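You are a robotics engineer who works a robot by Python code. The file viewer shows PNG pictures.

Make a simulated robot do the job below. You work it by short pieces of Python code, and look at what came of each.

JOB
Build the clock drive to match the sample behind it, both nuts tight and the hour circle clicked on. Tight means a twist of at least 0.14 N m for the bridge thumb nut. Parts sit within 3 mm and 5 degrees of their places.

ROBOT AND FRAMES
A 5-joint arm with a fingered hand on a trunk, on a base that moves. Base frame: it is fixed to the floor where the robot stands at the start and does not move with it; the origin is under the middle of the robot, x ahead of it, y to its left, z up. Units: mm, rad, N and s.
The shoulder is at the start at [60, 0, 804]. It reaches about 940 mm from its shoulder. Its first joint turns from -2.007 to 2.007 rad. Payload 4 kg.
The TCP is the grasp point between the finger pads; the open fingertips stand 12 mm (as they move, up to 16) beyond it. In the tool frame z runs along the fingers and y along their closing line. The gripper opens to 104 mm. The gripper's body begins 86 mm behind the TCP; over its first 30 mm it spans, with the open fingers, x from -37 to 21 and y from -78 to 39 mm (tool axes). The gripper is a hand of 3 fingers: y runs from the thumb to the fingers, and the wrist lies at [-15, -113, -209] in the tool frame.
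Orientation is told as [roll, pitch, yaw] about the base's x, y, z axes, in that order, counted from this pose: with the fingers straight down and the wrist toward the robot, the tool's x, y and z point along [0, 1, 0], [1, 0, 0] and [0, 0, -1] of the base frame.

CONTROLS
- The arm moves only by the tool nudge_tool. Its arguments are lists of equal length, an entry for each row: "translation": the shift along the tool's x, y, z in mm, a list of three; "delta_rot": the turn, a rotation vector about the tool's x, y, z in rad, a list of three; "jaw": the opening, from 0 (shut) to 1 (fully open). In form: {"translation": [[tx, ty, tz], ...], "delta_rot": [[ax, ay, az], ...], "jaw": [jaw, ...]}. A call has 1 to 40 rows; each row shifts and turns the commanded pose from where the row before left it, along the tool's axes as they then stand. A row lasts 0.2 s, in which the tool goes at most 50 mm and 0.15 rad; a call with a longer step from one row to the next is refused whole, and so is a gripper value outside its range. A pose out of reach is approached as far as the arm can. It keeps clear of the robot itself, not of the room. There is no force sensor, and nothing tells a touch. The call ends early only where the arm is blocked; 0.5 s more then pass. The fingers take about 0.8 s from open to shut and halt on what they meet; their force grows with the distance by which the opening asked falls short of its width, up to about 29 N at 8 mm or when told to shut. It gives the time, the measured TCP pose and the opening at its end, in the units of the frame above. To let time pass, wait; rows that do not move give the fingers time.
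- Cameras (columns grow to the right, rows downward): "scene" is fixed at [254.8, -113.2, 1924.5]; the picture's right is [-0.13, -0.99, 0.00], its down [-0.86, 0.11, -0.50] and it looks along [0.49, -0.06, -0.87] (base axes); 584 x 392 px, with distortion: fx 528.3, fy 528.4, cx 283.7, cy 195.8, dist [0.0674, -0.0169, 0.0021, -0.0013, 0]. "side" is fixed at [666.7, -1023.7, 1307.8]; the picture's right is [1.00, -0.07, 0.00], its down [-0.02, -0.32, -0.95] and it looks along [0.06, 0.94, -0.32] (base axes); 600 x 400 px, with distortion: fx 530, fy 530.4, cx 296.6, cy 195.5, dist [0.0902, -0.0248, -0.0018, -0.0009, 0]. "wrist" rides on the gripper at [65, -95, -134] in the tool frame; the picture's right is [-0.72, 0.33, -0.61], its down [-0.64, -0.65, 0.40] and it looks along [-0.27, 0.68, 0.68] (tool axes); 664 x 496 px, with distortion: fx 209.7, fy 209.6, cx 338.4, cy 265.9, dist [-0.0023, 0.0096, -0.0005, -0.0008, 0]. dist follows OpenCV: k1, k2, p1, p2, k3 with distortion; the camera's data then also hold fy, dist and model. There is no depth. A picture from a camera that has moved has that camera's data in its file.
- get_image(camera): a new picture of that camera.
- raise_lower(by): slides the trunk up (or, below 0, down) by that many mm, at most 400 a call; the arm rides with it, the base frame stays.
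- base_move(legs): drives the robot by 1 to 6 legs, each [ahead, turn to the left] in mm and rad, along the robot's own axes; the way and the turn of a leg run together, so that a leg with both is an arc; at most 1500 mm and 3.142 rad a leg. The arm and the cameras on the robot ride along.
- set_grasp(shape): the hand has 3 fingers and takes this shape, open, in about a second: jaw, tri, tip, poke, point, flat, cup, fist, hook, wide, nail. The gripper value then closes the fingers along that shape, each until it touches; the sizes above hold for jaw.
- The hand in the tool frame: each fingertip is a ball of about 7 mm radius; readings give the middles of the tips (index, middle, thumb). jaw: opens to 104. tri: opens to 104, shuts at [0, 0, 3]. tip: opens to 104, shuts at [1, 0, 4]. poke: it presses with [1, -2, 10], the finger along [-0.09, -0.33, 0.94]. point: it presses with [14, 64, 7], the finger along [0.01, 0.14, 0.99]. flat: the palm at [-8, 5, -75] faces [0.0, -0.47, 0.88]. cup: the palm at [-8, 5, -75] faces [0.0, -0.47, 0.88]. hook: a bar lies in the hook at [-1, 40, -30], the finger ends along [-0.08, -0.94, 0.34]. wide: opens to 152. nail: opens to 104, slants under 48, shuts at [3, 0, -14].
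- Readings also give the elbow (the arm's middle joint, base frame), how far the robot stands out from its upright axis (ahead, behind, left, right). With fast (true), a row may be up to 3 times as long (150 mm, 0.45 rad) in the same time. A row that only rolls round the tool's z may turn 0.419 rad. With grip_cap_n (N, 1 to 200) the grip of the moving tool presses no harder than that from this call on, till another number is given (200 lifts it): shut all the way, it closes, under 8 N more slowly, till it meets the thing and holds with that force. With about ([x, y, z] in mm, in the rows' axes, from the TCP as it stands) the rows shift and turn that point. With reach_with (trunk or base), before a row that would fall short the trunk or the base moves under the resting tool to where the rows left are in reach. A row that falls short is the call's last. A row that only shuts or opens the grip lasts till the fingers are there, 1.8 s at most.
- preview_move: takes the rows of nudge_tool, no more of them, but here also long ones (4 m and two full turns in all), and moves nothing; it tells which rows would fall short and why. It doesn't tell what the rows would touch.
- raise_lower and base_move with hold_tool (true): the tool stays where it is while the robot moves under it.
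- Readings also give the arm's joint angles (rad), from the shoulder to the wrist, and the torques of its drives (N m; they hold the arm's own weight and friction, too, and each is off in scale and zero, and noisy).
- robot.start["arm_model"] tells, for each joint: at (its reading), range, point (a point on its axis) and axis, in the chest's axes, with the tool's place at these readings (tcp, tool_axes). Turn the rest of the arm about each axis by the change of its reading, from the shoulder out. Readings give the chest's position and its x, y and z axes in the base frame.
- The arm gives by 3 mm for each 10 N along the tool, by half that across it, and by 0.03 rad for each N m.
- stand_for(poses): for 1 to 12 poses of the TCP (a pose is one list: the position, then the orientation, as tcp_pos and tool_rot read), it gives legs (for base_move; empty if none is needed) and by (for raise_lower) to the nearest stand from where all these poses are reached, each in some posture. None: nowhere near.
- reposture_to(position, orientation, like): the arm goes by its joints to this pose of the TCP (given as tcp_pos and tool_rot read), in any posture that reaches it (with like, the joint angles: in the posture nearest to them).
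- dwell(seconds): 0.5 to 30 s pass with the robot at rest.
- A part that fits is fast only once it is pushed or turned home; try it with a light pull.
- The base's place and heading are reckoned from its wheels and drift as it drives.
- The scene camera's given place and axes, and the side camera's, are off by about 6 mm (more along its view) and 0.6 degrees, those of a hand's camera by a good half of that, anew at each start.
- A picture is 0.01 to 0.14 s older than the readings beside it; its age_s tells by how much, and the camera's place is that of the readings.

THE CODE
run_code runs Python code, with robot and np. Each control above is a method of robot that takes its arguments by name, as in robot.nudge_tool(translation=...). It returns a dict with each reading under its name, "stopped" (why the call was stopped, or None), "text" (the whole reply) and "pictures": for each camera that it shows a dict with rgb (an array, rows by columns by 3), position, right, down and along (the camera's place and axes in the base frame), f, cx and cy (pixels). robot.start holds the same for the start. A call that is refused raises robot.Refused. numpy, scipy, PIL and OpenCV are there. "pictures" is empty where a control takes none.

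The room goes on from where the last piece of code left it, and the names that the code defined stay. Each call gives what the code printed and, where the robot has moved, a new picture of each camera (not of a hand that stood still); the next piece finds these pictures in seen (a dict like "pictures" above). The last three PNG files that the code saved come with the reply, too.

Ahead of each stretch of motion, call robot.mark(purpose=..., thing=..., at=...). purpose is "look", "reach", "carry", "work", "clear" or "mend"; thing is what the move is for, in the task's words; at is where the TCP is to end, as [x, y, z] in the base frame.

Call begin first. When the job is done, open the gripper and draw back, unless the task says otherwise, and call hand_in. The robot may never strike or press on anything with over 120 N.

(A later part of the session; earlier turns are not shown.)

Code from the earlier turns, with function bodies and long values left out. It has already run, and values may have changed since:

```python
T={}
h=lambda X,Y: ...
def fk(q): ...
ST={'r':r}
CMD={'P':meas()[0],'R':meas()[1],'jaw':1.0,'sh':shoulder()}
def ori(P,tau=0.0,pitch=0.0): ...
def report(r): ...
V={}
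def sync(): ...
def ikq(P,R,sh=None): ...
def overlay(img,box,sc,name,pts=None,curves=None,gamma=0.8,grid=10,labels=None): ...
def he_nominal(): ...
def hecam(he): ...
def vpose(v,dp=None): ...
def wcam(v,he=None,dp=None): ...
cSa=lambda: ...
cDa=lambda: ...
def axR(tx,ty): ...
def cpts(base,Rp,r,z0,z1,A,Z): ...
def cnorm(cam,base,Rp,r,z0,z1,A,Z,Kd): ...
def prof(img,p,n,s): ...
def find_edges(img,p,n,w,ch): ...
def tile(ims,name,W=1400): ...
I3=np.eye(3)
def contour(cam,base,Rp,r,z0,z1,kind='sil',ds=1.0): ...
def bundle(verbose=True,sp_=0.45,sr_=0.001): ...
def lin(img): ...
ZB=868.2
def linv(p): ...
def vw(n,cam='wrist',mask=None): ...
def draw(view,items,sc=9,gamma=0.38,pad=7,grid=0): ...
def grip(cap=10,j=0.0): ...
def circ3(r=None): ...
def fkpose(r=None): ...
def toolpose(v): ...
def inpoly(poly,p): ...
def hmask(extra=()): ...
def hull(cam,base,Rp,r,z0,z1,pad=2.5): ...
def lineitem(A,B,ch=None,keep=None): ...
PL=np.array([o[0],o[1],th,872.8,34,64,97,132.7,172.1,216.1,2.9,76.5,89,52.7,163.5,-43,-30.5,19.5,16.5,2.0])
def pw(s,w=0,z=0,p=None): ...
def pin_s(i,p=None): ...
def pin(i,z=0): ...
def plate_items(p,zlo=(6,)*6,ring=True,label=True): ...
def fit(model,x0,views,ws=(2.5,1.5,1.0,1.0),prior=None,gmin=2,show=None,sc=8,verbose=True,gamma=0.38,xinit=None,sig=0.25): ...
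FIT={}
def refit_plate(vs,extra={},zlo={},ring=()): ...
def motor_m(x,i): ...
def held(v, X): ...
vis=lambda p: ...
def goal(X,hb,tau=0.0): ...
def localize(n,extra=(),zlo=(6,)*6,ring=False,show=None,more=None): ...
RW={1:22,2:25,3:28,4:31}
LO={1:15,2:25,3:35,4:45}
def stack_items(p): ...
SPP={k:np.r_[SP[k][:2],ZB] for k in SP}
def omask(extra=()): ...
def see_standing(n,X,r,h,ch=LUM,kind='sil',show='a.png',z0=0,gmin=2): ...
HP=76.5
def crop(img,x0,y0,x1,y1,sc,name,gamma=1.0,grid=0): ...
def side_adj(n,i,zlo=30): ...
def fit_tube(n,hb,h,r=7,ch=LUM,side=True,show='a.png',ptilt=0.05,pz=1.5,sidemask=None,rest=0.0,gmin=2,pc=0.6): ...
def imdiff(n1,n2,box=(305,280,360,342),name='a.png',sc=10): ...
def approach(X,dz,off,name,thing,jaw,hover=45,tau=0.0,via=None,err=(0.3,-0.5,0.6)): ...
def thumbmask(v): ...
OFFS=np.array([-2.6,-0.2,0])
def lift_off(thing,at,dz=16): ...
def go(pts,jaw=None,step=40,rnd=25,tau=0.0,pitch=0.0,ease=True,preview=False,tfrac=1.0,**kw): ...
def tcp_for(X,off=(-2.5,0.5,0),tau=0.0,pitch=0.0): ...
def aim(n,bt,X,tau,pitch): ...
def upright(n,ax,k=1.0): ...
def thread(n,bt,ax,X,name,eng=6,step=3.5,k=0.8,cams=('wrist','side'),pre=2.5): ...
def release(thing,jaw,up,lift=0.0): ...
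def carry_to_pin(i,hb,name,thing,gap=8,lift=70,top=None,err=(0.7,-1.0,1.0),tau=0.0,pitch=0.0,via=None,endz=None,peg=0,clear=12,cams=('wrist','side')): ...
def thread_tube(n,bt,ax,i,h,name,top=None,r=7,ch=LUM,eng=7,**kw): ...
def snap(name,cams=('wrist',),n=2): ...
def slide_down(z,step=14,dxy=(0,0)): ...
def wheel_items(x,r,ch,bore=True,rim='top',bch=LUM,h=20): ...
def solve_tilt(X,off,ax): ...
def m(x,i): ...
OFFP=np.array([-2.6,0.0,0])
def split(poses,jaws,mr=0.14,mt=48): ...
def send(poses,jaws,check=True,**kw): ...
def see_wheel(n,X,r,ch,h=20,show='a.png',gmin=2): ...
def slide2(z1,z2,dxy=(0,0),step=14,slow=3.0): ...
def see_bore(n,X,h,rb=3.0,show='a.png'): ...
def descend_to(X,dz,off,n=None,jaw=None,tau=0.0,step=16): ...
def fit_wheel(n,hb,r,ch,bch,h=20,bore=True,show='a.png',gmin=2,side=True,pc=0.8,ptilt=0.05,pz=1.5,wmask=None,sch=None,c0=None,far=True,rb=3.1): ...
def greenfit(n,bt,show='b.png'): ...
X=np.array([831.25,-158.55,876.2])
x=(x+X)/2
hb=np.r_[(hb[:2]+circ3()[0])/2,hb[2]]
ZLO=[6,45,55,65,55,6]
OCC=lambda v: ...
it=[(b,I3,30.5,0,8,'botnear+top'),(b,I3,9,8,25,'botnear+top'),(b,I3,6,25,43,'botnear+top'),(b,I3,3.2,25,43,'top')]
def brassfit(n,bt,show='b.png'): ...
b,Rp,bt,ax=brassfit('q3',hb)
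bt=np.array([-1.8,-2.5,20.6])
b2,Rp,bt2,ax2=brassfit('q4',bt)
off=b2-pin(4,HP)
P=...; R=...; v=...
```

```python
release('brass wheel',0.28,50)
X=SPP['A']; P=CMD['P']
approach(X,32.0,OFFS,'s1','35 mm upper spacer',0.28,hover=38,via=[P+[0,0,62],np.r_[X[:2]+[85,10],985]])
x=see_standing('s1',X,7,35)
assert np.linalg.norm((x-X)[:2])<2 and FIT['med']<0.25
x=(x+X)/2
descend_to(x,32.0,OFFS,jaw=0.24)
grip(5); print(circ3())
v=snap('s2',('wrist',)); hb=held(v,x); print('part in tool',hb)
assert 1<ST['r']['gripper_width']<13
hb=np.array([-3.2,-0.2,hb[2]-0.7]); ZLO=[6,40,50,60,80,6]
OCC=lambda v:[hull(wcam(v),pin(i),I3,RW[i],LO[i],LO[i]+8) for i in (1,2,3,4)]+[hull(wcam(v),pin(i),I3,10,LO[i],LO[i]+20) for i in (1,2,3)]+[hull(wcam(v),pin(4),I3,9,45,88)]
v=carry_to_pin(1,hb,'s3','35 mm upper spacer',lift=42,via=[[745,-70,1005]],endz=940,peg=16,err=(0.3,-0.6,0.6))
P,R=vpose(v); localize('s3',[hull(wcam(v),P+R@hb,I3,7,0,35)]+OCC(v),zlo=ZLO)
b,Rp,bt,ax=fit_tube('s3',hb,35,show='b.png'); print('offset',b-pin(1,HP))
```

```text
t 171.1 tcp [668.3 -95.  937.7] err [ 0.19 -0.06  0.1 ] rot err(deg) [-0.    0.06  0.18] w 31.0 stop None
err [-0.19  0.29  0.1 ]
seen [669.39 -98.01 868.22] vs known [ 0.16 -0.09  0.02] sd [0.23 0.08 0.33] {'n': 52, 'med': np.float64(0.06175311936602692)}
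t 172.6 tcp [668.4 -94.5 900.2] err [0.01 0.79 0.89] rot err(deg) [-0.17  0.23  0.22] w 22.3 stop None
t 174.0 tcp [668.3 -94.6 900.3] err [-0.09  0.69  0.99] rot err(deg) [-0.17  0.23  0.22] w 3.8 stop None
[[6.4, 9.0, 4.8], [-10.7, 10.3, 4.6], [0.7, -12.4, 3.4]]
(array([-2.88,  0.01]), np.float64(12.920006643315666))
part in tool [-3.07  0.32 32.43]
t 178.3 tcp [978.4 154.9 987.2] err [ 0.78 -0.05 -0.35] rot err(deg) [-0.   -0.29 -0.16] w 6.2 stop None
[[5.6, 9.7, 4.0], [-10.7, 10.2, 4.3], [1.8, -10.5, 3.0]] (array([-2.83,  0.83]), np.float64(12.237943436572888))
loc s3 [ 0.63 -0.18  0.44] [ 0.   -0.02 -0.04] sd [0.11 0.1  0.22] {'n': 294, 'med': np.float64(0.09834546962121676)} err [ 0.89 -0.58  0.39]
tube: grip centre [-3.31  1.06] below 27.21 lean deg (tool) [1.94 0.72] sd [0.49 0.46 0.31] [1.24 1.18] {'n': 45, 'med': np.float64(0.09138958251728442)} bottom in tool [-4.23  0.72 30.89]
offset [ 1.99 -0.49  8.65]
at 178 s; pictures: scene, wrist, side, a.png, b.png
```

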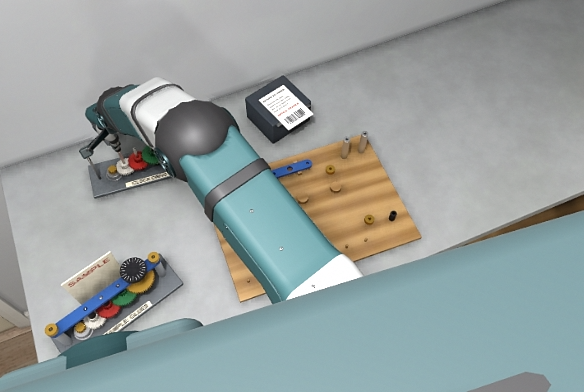

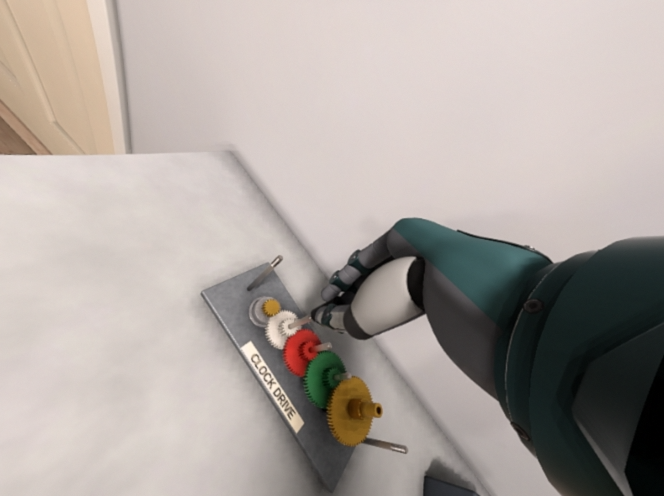

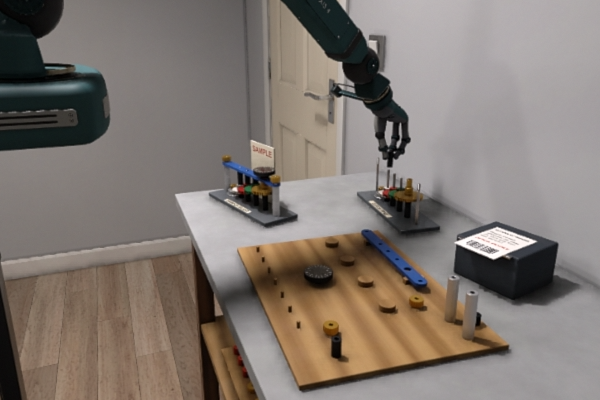

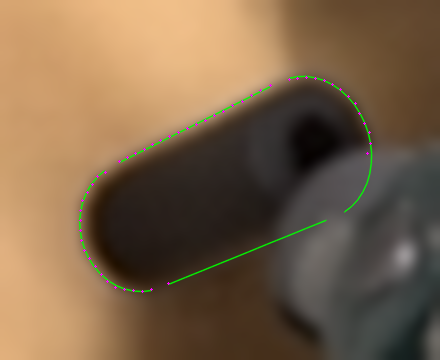

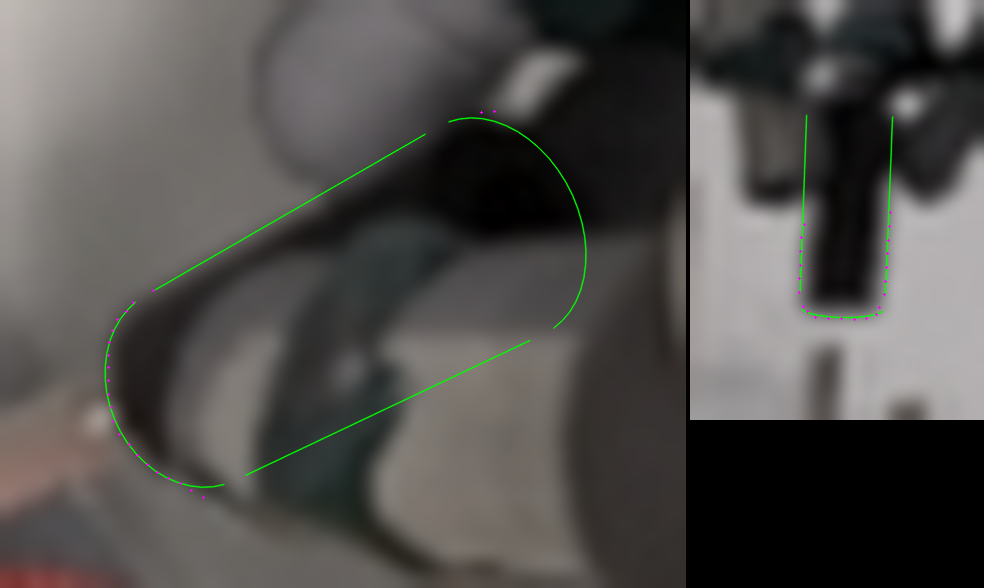

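```python
ax=np.array([0.015,0.01,-1])
ok,d,bt2=thread_tube('s3',bt,ax,1,35,'s4')
assert ok
lag=slide2(872+35+bt2[2]+8,872+35+bt2[2]+1.0,dxy=0.6*d,step=9,slow=4); print('lag',lag)
assert lag<2.5
release('35 mm upper spacer',0.26,50)
X=SPP['E']; P=CMD['P']
approach(X,22.5,OFFS,'e1','25 mm upper spacer',0.28,hover=45,via=[P+[0,0,62],np.r_[X[:2]+[25,80],985]])
x=see_standing('e1',X,7,25)
```

```text
t 179.6 tcp [975.9 155.5 972.2] err [0.18 0.54 0.24] rot err(deg) [-0.16 -0.13 -0.11] w 6.2 stop None
loc s4 [ 0.23 -0.23  0.26] [ 0.   -0.01 -0.02] sd [0.1  0.1  0.19] {'n': 306, 'med': np.float64(0.1057210248210819)} err [ 1.11 -0.32  0.9 ]
tube: grip centre [-3.25  1.34] below 27.23 lean deg (tool) [2.94 1.81] sd [0.45 0.31 0.32] [1.18 0.89] {'n': 46, 'med': np.float64(0.08767531886439184)} bottom in tool [-4.64  0.48 30.88]
offset [ 0.28 -0.12 -6.49] lean world [-0.12  2.48] grip off [-0.22 -1.06] slip 0.012713388714001184
t 181.7 tcp [977.1 155.1 938.6] err [1.52 0.78 0.62] rot err(deg) [-0.21 -0.19 -0.14] w 6.3 stop None
lag -0.27705526223178367
t 187.6 tcp [ 774.4 -429.2  934.9] err [ 1.1  -1.02 -0.2 ] rot err(deg) [ 0.06 -0.11 -0.22] w 28.4 stop None
err [ 1.29 -0.71 -0.85]
seen [ 772.81 -431.88  868.36] vs known [ 0.56 -0.97  0.16] sd [0.14 0.21 0.34] {'n': 50, 'med': np.float64(0.11376895623756814)}
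at 188 s; pictures: scene, wrist, side, b.png, a.png
```

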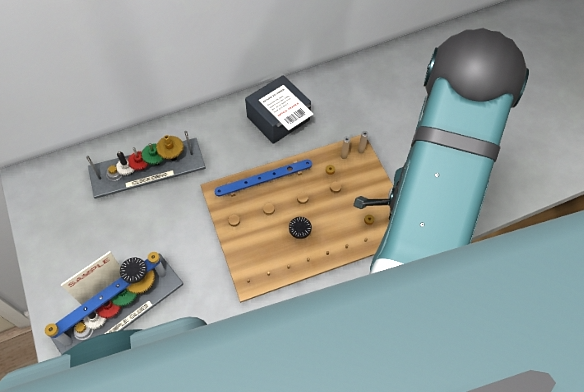

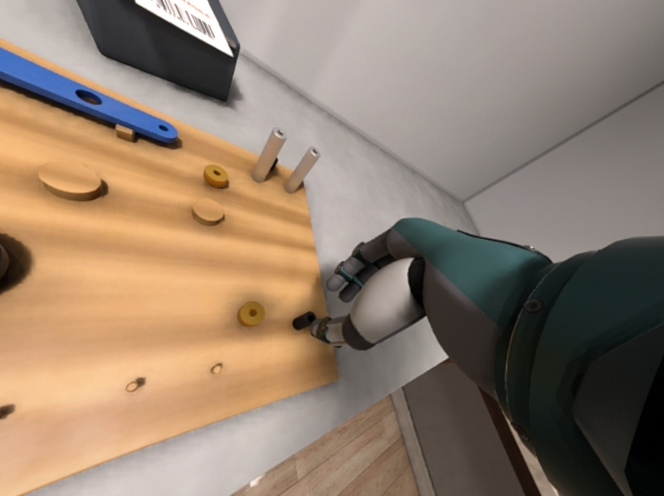

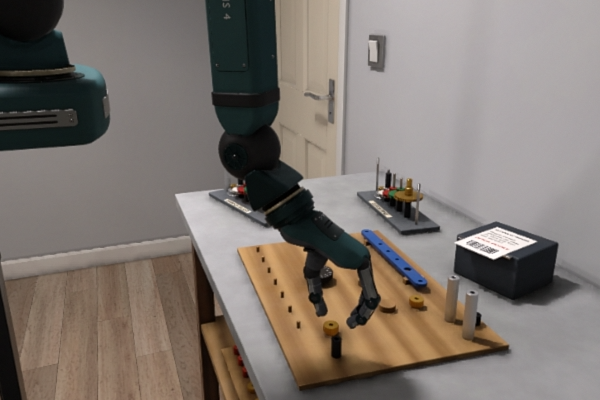

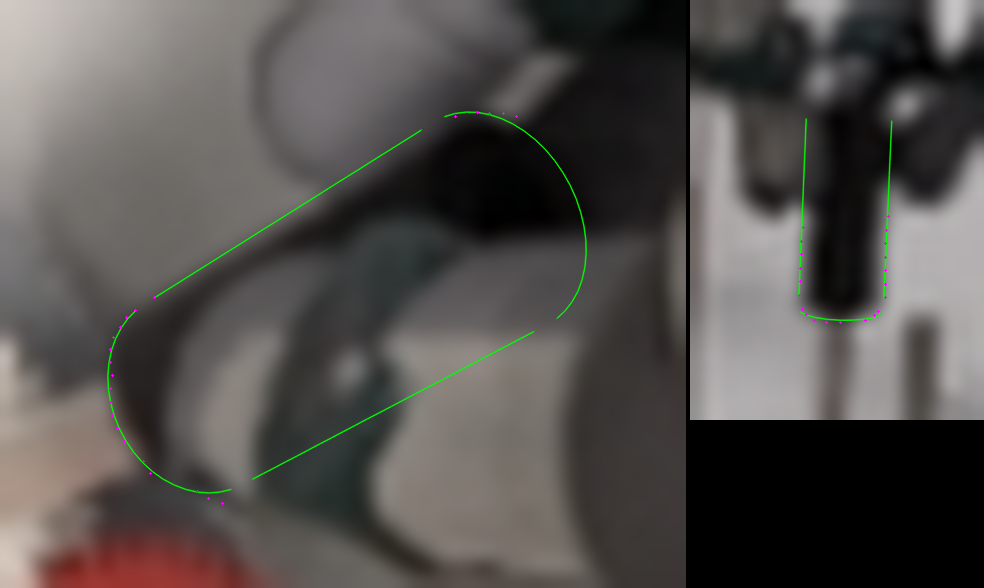

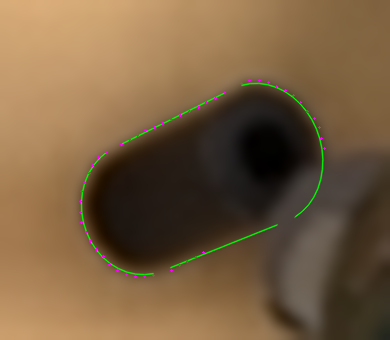

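```python
x=(2*x+X)/3
descend_to(x,22.5,OFFS,jaw=0.24)
grip(5); print(circ3())
v=snap('e2',('wrist',)); hb=held(v,x); print('part in tool',hb)
assert 1<ST['r']['gripper_width']<13
hb=np.array([-3.2,0.2,hb[2]-0.7]); ZLO=[6,80,50,60,80,6]
OCC=lambda v:[hull(wcam(v),pin(i),I3,RW[i],LO[i],LO[i]+8) for i in (1,2,3,4)]+[hull(wcam(v),pin(i),I3,10,LO[i],LO[i]+20) for i in (1,2,3)]+[hull(wcam(v),pin(4),I3,9,45,88),hull(wcam(v),pin(1),I3,7,35,70)]
v=carry_to_pin(2,hb,'e3','25 mm upper spacer',lift=75,endz=940,err=(0.5,-0.6,0.6))
P,R=vpose(v); localize('e3',[hull(wcam(v),P+R@hb,I3,7,0,25)]+OCC(v),zlo=ZLO)
b,Rp,bt,ax=fit_tube('e3',hb,25,show='b.png'); print('offset',b-pin(2,HP))
```

```text
t 188.9 tcp [ 773.9 -427.9  890.7] err [0.02 1.22 0.8 ] rot err(deg) [-0.06 -0.23 -0.29] w 25.9 stop None
t 190.5 tcp [ 773.8 -427.7  890.8] err [-0.08  1.42  0.9 ] rot err(deg) [-0.06 -0.23 -0.29] w 8.0 stop None
[[6.8, 8.9, 4.3], [-10.5, 8.4, 4.1], [0.3, -11.9, 3.1]]
(array([-1.6 ,  0.11]), np.float64(12.160228782829941))
part in tool [-2.34  0.65 21.92]
t 195.2 tcp [984.2 122.7 975.7] err [ 1.13  0.35 -1.34] rot err(deg) [-0.17  0.17  0.08] w 7.9 stop None
[[5.8, 8.4, 4.7], [-10.5, 8.4, 4.1], [0.3, -11.4, 2.1]] (array([-2.35, -0.  ]), np.float64(11.703952323894695))
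loc e3 [ 0.02 -0.8   0.09] [-0.01 -0.   -0.03] sd [0.08 0.09 0.19] {'n': 310, 'med': np.float64(0.10323603579569571)} err [ 0.55 -0.2  -1.77]
tube: grip centre [-3.21  0.37] below 17.37 lean deg (tool) [2.11 1.37] sd [0.33 0.31 0.34] [1.42 1.35] {'n': 34, 'med': np.float64(0.05989053271308051)} bottom in tool [-3.85 -0.05 21.05]
offset [ 0.16 -0.24  5.79]
at 195 s; pictures: scene, wrist, side, b.png
```

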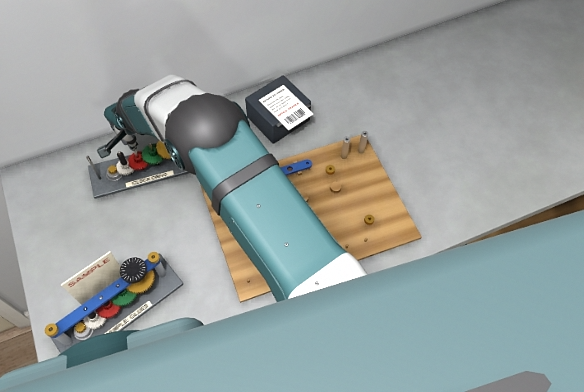

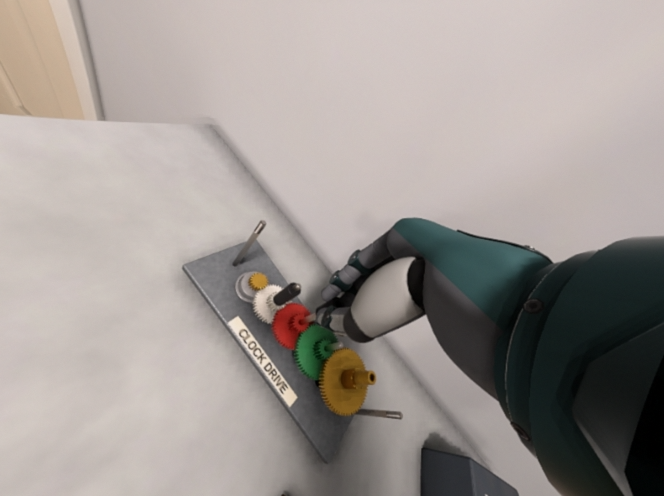

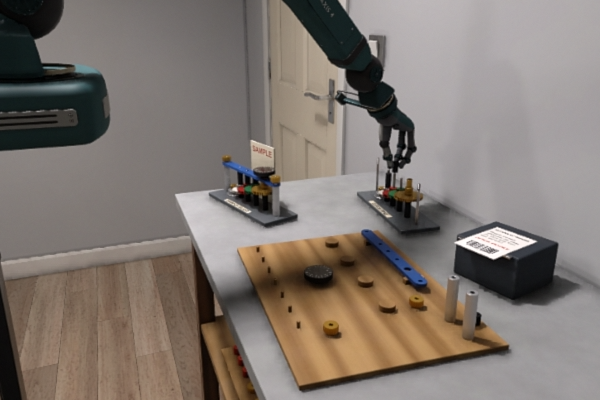

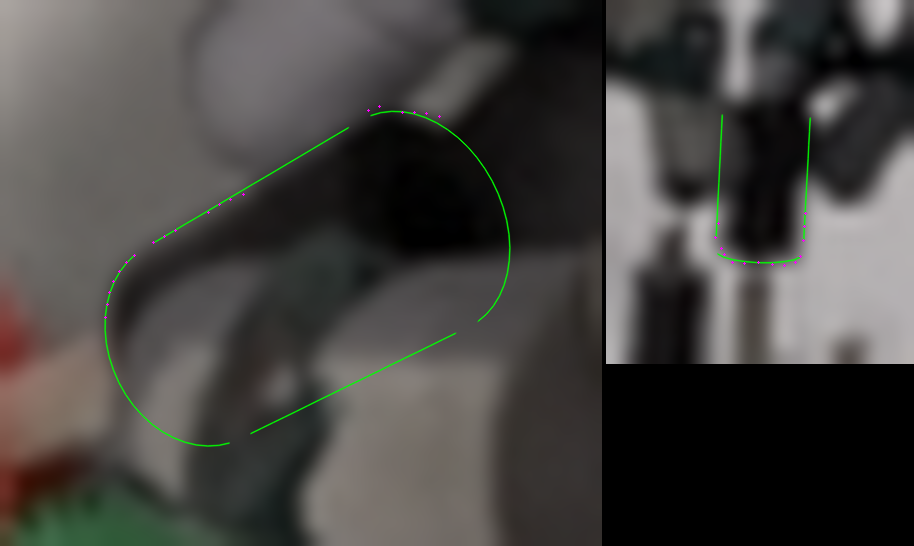

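```python
ax=np.array([0.02,0.012,-1])
ok,d,bt2=thread_tube('e3',bt,ax,2,25,'e4',eng=8.5)
assert ok
lag=slide2(872+45+bt2[2]+7,872+45+bt2[2]+1.0,dxy=0.6*d,step=8,slow=3.5); print('lag',lag)
assert lag<2.5
release('25 mm upper spacer',0.26,50)
X=np.r_[T['pil1'][:2],ZB]; P=CMD['P']
approach(X,66,OFFS,'k1','pillar',0.3,hover=42,via=[P+[0,0,62],np.r_[X[:2]+[5,80],1005]])
v=V['k1']
it=[(X,I3,8,0,70,'sil+topnear'),(X,I3,3.3,0,70,'top'),(np.r_[T['pil2'][:2],ZB],I3,8,0,70,'sil+topnear')]
tile([draw(vw('k1'),it,sc=9,pad=14)],'a.png')
x=see_bore('k1',X,70,3.3,show='c.png')
```

```text
t 196.7 tcp [982.4 122.5 962.3] err [-0.56  0.23 -0.5 ] rot err(deg) [-0.21 -0.05 -0.02] w 7.9 stop None
loc e4 [ 0.48 -0.39  0.38] [-0.02 -0.01  0.01] sd [0.07 0.08 0.17] {'n': 325, 'med': np.float64(0.12055169358388826)} err [ 0.57 -0.18  0.36]
tube: grip centre [-3.15  0.29] below 17.2 lean deg (tool) [2.3  1.61] sd [0.33 0.32 0.39] [1.43 1.62] {'n': 31, 'med': np.float64(0.13484311797969878)} bottom in tool [-3.84 -0.2  20.88]
offset [-0.07 -0.06 -6.19] lean world [0.15 1.74] grip off [ 0.02 -0.46] slip 0.1751119828214982
t 198.5 tcp [982.  121.1 939.8] err [-0.98 -0.89  1.28] rot err(deg) [-0.21 -0.05 -0.04] w 8.0 stop None
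lag 0.9224150333354828
t 203.5 tcp [ 950.9 -353.9  975.7] err [-0.66  1.25  0.1 ] rot err(deg) [0.06 0.11 0.07] w 32.0 stop None
err [-0.46  1.14 -0.24]
seen [ 951.33 -358.61  868.21] vs known [ 0.24 -0.47  0.01] sd [0.3  0.25 0.3 ] {'n': 12, 'med': np.float64(0.17366581232281342)}
at 204 s; pictures: scene, wrist, side, b.png, a.png, c.png
```

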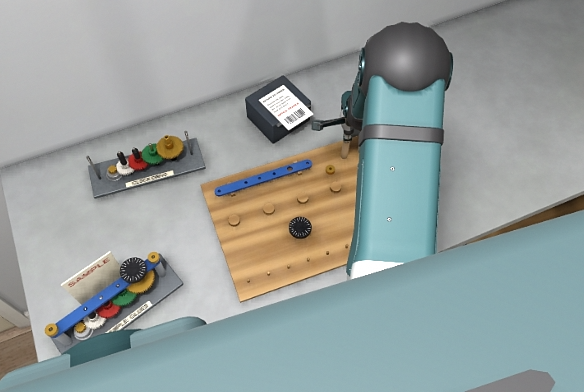

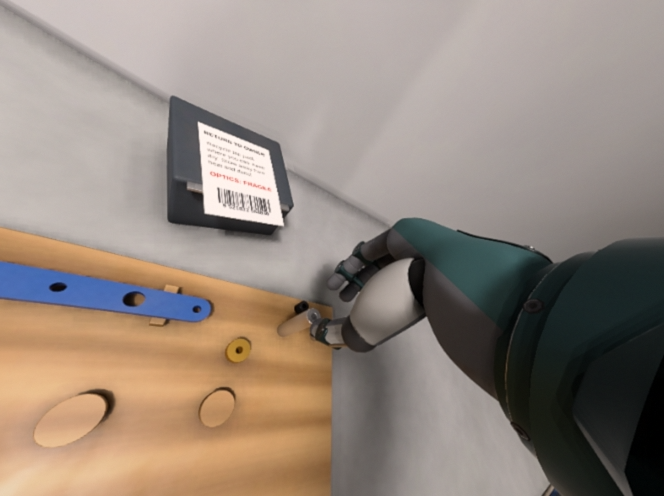

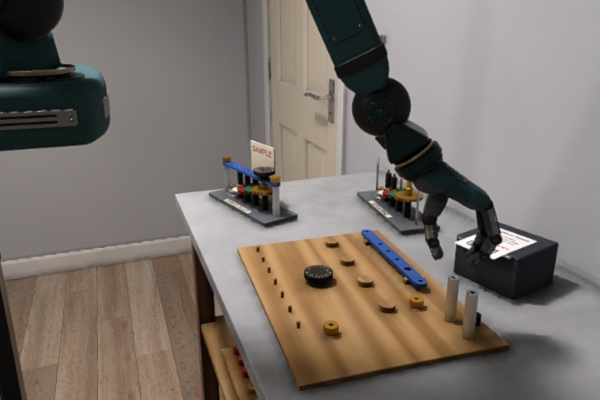

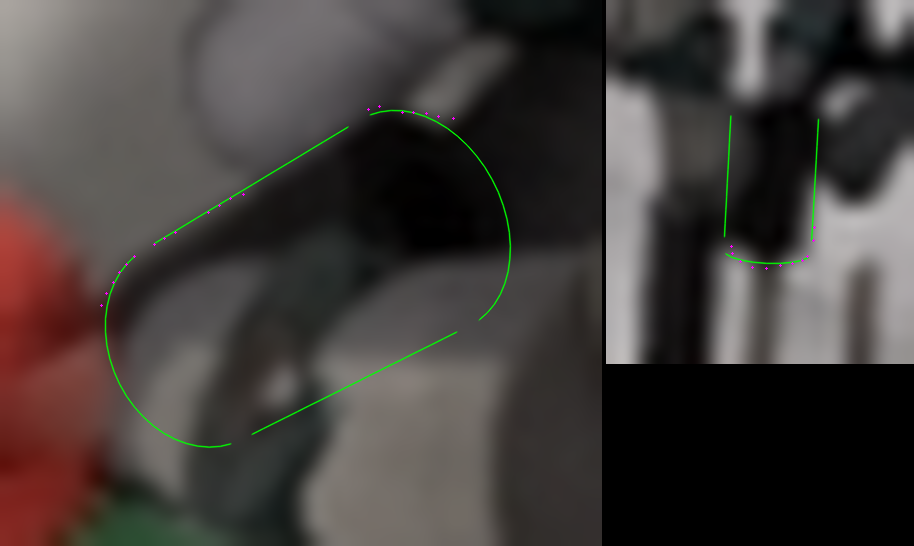

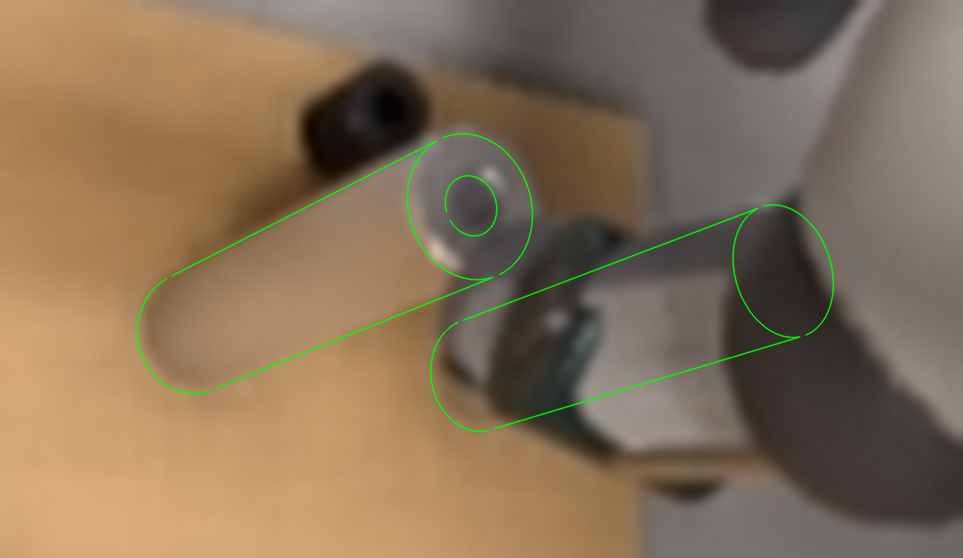

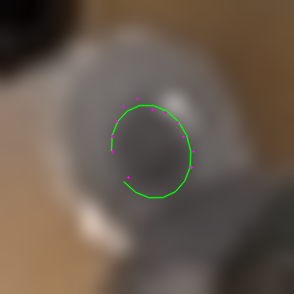

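```python
xg=see_standing('k1',np.r_[cDa().atz(h(954,646),ZB)[:2],ZB]*0+np.r_[wcam(V['k1']).atz(((388+.5)/9-.5+0,0),883)[:2]*0+wcam(V['k1']).atz((303.2,304.3),883.2)[:2],ZB],7,15,kind='topfar+sideL+sideR',show='c.png')
x=(x+X)/2
descend_to(x,66,OFFS,jaw=0.26)
grip(6); print(circ3())
v=snap('k2',('wrist',)); hb=held(v,x); print('part in tool',hb)
assert 3<ST['r']['gripper_width']<16
hb=np.array([-3.0,0.0,hb[2]-0.5]); ZLO=[6,80,80,60,80,6]
OCC=lambda v:[hull(wcam(v),pin(i),I3,RW[i],LO[i],LO[i]+8) for i in (1,2,3,4)]+[hull(wcam(v),pin(i),I3,10,LO[i],LO[i]+20) for i in (1,2,3)]+[hull(wcam(v),pin(4),I3,9,45,88),hull(wcam(v),pin(1),I3,7,35,70),hull(wcam(v),pin(2),I3,7,45,70)]
HS=89.5
v=carry_to_pin(0,hb,'k3','pillar',lift=100,via=[[925,-250,1048]],endz=940,err=(0.5,-0.6,0.3),peg=18,top=HS)
P,R=vpose(v); localize('k3',[hull(wcam(v),P+R@hb,I3,8,0,70)]+OCC(v),zlo=ZLO)
b,Rp,bt,ax=fit_tube('k3',hb,70,r=8,ch=None,show='b.png',gmin=1.5,ptilt=0.03); print('offset',b-pin(0,HS))
```

```text
seen [ 985.78 -369.66  868.2 ] vs known [-0.87 -1.21 -0.  ] sd [0.26 0.23 0.35] {'n': 28, 'med': np.float64(0.053858771056675414)}
t 204.9 tcp [ 952.  -355.4  935.2] err [0.12 0.28 1.9 ] rot err(deg) [-0.06  0.06 -0.09] w 27.1 stop None
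t 206.2 tcp [ 951.8 -355.4  935.2] err [-0.08  0.28  1.9 ] rot err(deg) [-0.    0.06  0.03] w 9.8 stop None
[[5.8, 11.2, 3.7], [-11.2, 12.8, 3.4], [0.3, -11.9, 2.9]]
(array([-3.71,  1.26]), np.float64(13.757372617776342))
part in tool [-3.21  0.2  66.54]
t 211.9 tcp [ 964.7  216.3 1035.1] err [-1.07 -1.23 -0.06] rot err(deg) [-0.4   0.06 -0.04] w 9.7 stop None
[[7.4, 10.7, 3.1], [-11.3, 11.7, 3.6], [0.3, -11.9, 2.9]] (array([-2.47,  1.39]), np.float64(13.573621156982504))
loc k3 [ 0.39 -0.93  0.27] [-0.01 -0.01 -0.04] sd [0.17 0.14 0.29] {'n': 241, 'med': np.float64(0.11435462224827163)} err [-0.2  -1.44 -0.19]
tube: grip centre [-3.88  1.74] below 62.08 lean deg (tool) [-2.42  0.41] sd [0.16 0.19 0.22] [0.19 0.2 ] {'n': 143, 'med': np.float64(0.07893339809096016)} bottom in tool [-1.27  1.3  65.73]
offset [-0.27  1.66  7.83]
at 212 s; pictures: scene, wrist, side, c.png, b.png
```

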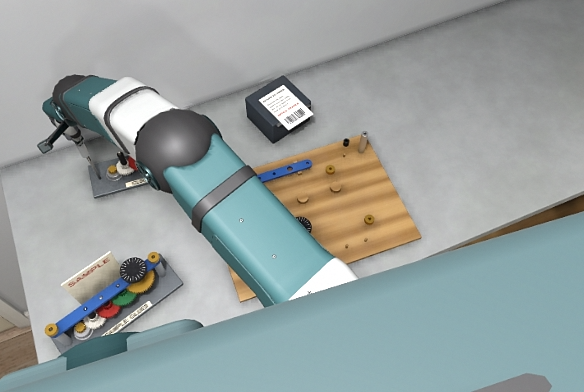

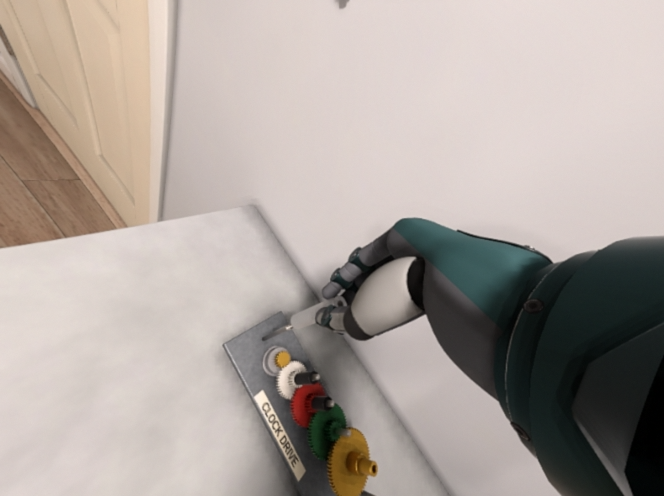

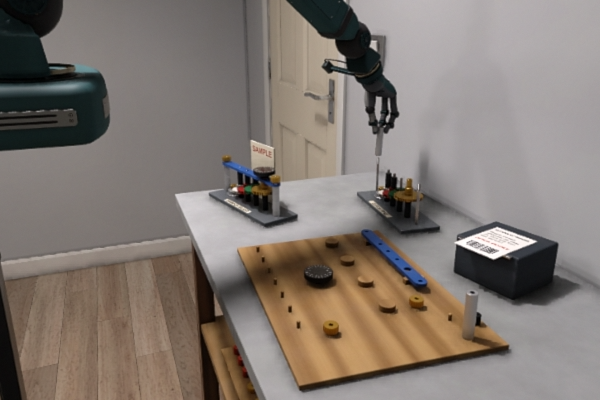

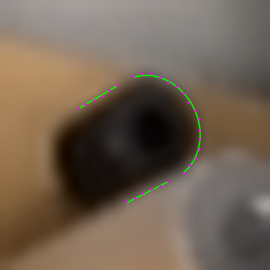

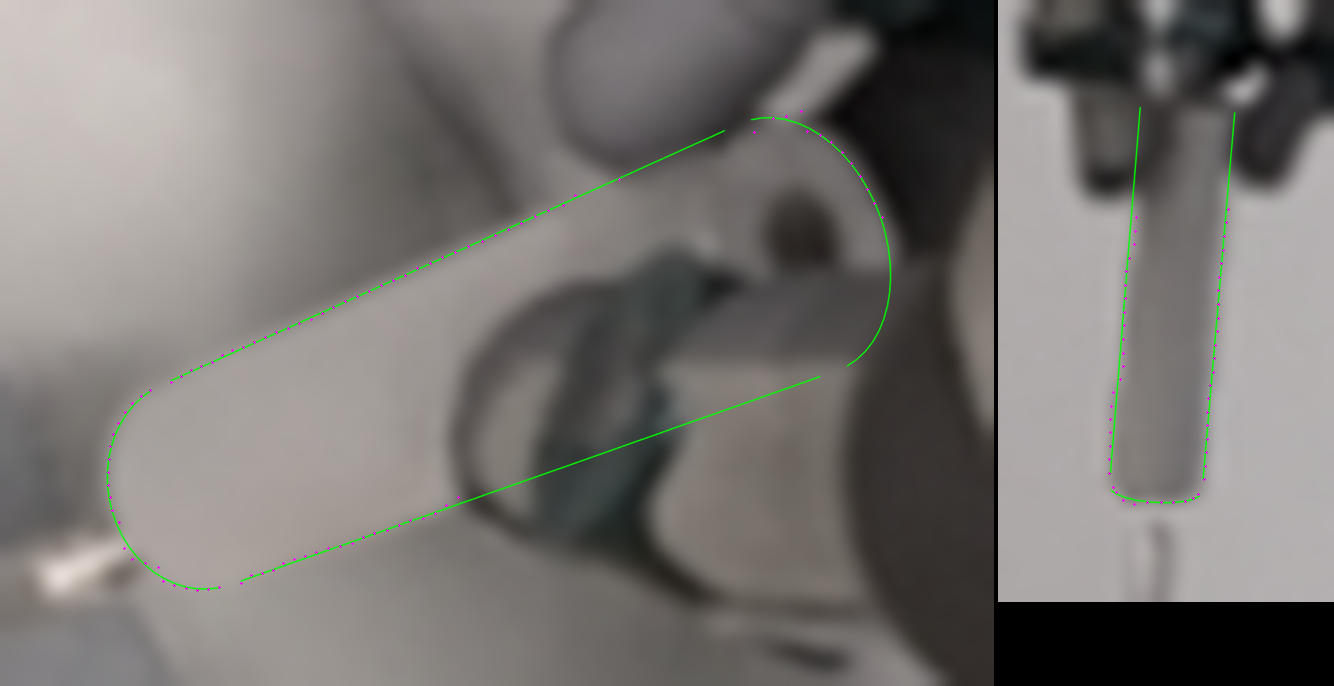

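```python
v=thread('k3',bt,ax,pin(0,HS),'k4',eng=-2.5,pre=3.0,k=1.0)
P,R=vpose(v); localize('k4',[hull(wcam(v),P+R@bt,I3,8,0,70)]+OCC(v),zlo=ZLO)
b,Rp,bt,ax=fit_tube('k4',bt,70,r=8,ch=None,show='a.png',gmin=1.5,ptilt=0.05); print('offset',b-pin(0,HS),'lean',np.degrees(Rp[:2,2]))
def thread2(n,bt,i,top,h,name,r,ch,eng=8,**kw):
    P,R=vpose(V[n]); d=pin(i,top)-(P+R@bt); A=CMD['P']+[d[0],d[1],d[2]*0.35]; E=CMD['P']+[d[0],d[1],d[2]-eng]
    ps=[A]+[A+(E-A)*u for u in np.linspace(0,1,int(np.ceil((A[2]-E[2])/3))+1)[1:]]
    send([(q,ori(q,CMD['tau'],CMD['pitch'])) for q in ps],[CMD['jaw']]*len(ps))
    v=snap(name,('wrist','side'))
    P,R=vpose(v); localize(name,[hull(wcam(v),P+R@bt,I3,r,0,h)]+OCC(v),zlo=ZLO)
    b2,Rp,bt2,ax2=fit_tube(name,bt,h,r=r,ch=ch,show='b.png',**kw); off=b2-pin(i,top)
    P,R=vpose(v); gc=P+R@(bt2+ax2*(bt2[2]-3.7)); d=(pin(i)-gc)[:2]
    print('offset',off,'lean world',np.degrees(Rp[:2,2]),'grip off',d,'slip',bt[2]-bt2[2])
    return off[2]<-4 and np.linalg.norm(off[:2])<1.3 and bt[2]-bt2[2]<2,d,bt2
ok,d,bt2=thread2('k4',bt,0,HS,70,'k5',8,None,gmin=1.5)
print(ok)
```

```text
t 212.9 tcp [ 964.   218.1 1029.7] err [-0.28  0.15 -0.01] rot err(deg) [ 0.01 -0.08 -0.01] w 9.7 stop None
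loc k4 [ 0.61 -1.06 -0.14] [ 0.01 -0.02 -0.02] sd [0.17 0.14 0.3 ] {'n': 244, 'med': np.float64(0.10467936008212184)} err [ 0.07 -1.09 -0.46]
tube: grip centre [-4.12  2.05] below 62.44 lean deg (tool) [-2.72  0.46] sd [0.16 0.2  0.22] [0.19 0.19] {'n': 145, 'med': np.float64(0.08902424551045178)} bottom in tool [-1.16  1.55 66.06]
offset [0.14 0.22 1.89] lean [0.44 0.13]
t 214.4 tcp [ 964.6  217.6 1021.1] err [ 0.46 -0.13  1.28] rot err(deg) [-0.09  0.04  0.22] w 9.7 stop None
loc k5 [ 0.33 -0.83  0.15] [-0.01 -0.02 -0.01] sd [0.16 0.13 0.28] {'n': 249, 'med': np.float64(0.11099771033770145)} err [ 0.33 -0.87  0.91]
tube: grip centre [-4.    1.98] below 62.37 lean deg (tool) [-2.64  0.51] sd [0.16 0.2  0.23] [0.19 0.19] {'n': 145, 'med': np.float64(0.09228648834537707)} bottom in tool [-1.14  1.42 66.  ]
offset [ 0.04  0.29 -6.58] lean world [0.52 0.11] grip off [-0.6 -0.4] slip 0.06553627368771231
True
at 214 s; pictures: scene, wrist, side, a.png, b.png
```

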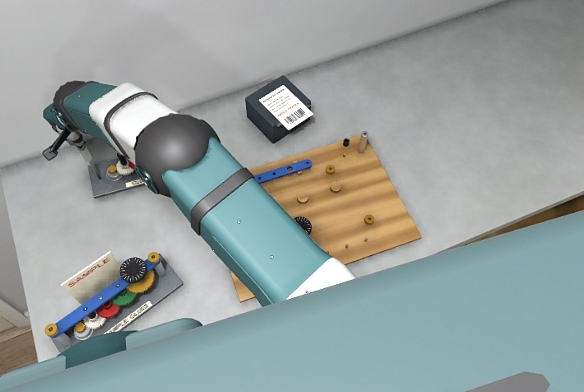

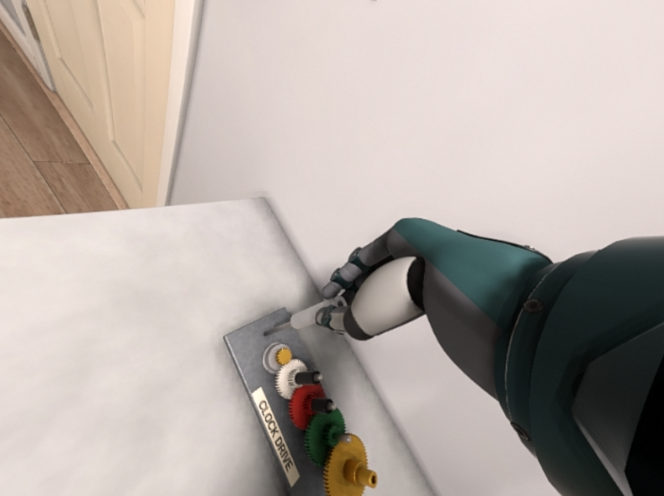

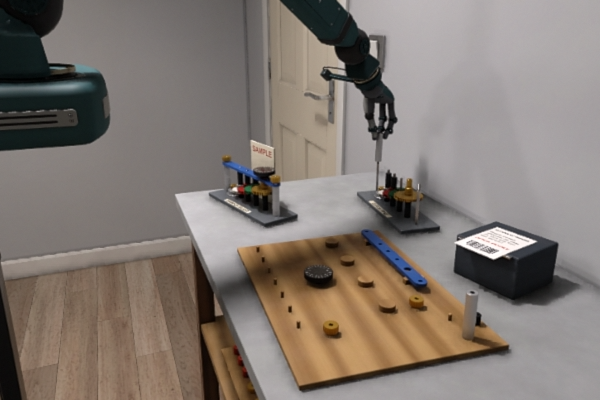

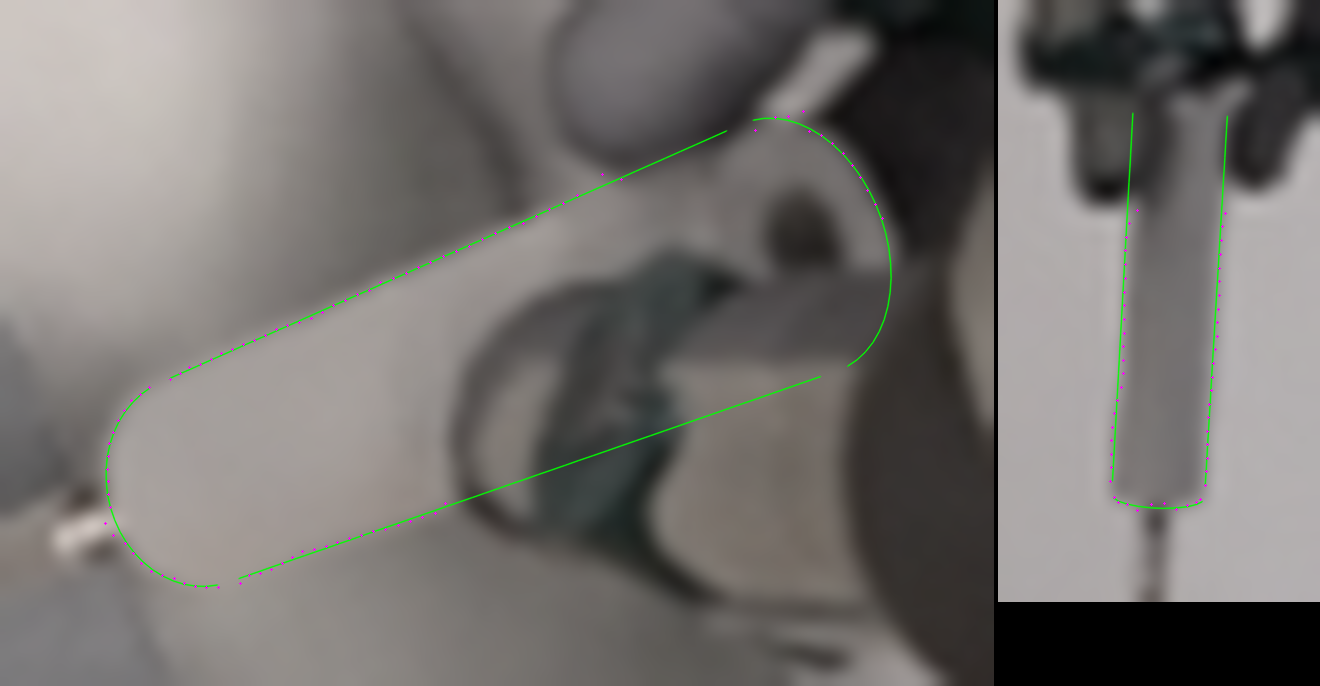

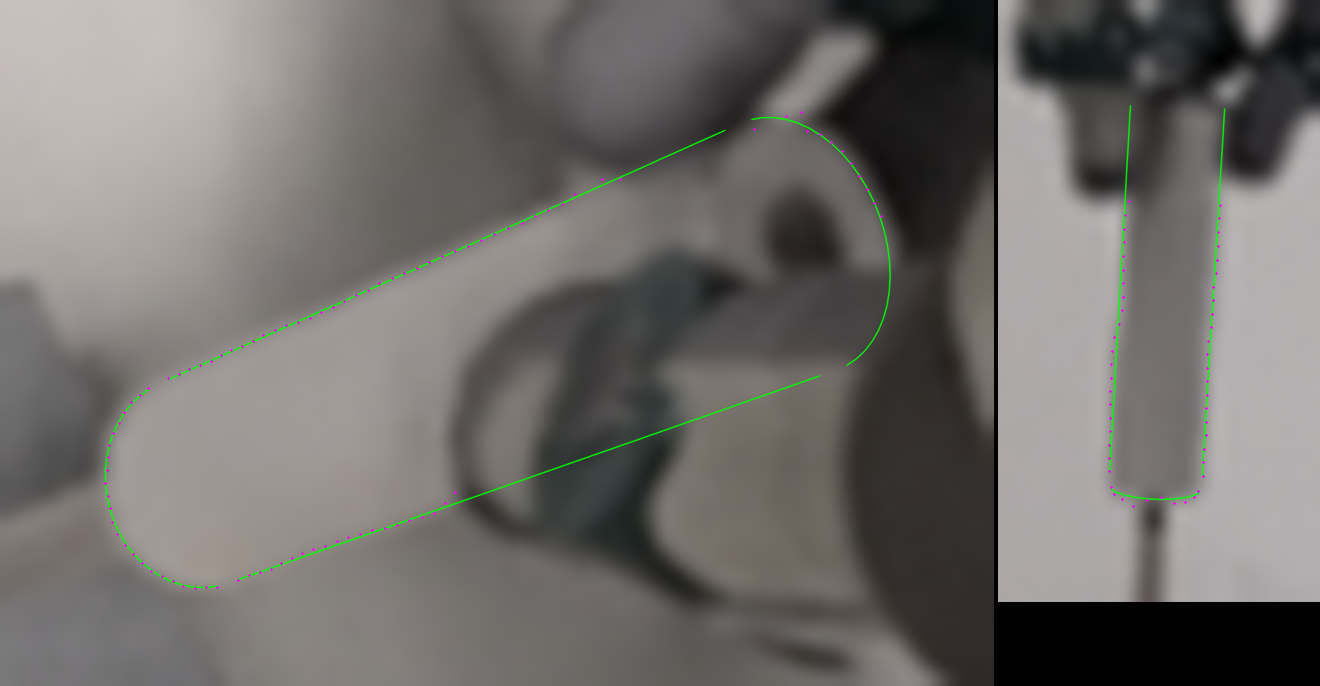

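```python
lag=slide2(872+66+8,872+66+1.0,dxy=0.6*d,step=16,slow=3.5); print('lag',lag)
assert lag<2.5
release('pillar',0.28,50)
X=np.r_[T['pil2'][:2],ZB]; P=CMD['P']
approach(X,66,OFFS,'l1','second pillar',0.3,hover=42,via=[P+[0,0,62],np.r_[X[:2]+[0,80],1005]])
x=see_bore('l1',X,70,3.3,show='c.png')
assert np.linalg.norm((x-X)[:2])<1.5
x=(x+X)/2
descend_to(x,66,OFFS,jaw=0.26)
grip(6); print(circ3())
v=snap('l2',('wrist',)); hb=held(v,x); print('part in tool',hb)
assert 3<ST['r']['gripper_width']<16
hb=np.array([-2.5,0.6,hb[2]-0.5]); ZLO=[75,80,80,60,80,6]
_OCC=OCC; OCC=lambda v:_OCC(v)
def pil_items(i): return [(pin(i),I3,8,2,68,'sides',None)]
v=carry_to_pin(5,hb,'l3','second pillar',lift=100,via=[[960,-280,1048]],endz=940,err=(0.3,-0.6,0.0),peg=18,top=HS)
P,R=vpose(v); localize('l3',[hull(wcam(v),P+R@hb,I3,8,0,70)]+OCC(v),zlo=ZLO,more=pil_items(0),show='a.png')
b,Rp,bt,ax=fit_tube('l3',hb,70,r=8,ch=None,show='b.png',gmin=1.5,ptilt=0.04); print('offset',b-pin(5,HS))
```

```text
t 216.7 tcp [964.3 218.1 938.2] err [0.52 0.62 0.11] rot err(deg) [-0.09  0.04  0.22] w 9.6 stop None
lag -0.7999999999999545
t 222.8 tcp [ 959.9 -397.2  974.2] err [-1.47  1.74 -1.4 ] rot err(deg) [0.06 0.17 0.09] w 29.4 stop None
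err [-0.95  1.49 -0.97]
seen [ 960.95 -402.72  868.21] vs known [ 0.21 -0.85  0.01] sd [0.24 0.24 0.3 ] {'n': 12, 'med': np.float64(0.08812863151343223)}
t 224.0 tcp [ 962.4 -398.4  933.2] err [ 0.73  1.26 -0.11] rot err(deg) [0.06 0.06 0.03] w 26.9 stop None
t 225.5 tcp [ 962.2 -398.4  933.2] err [ 0.53  1.26 -0.11] rot err(deg) [0.06 0.06 0.03] w 7.9 stop None
[[5.9, 8.7, 3.4], [-12.0, 11.8, 4.0], [-0.6, -11.5, 2.8]]
(array([-4.66,  0.95]), np.float64(13.097521545133096))
part in tool [-3.65  0.35 65.05]
t 229.8 tcp [1005.9    7.2 1033.6] err [ 1.14  2.5  -0.37] rot err(deg) [-0.12  0.34  0.18] w 7.9 stop None
[[6.2, 7.8, 4.9], [-10.5, 11.6, 3.7], [-0.6, -11.5, 2.8]] (array([-4.22,  0.62]), np.float64(12.649600830203928))
loc l3 [-0.09 -1.21  0.51] [-0.01 -0.01 -0.  ] sd [0.15 0.15 0.27] {'n': 313, 'med': np.float64(0.11706206552558682)} err [0.82 1.15 0.35]
tube: grip centre [-5.02  0.92] below 60.75 lean deg (tool) [-2.52  0.27] sd [0.16 0.15 0.18] [0.22 0.19] {'n': 146, 'med': np.float64(0.08510518288473082)} bottom in tool [-2.35  0.63 64.39]
offset [0.51 2.27 8.5 ]
at 230 s; pictures: scene, wrist, side, c.png, a.png, b.png
```

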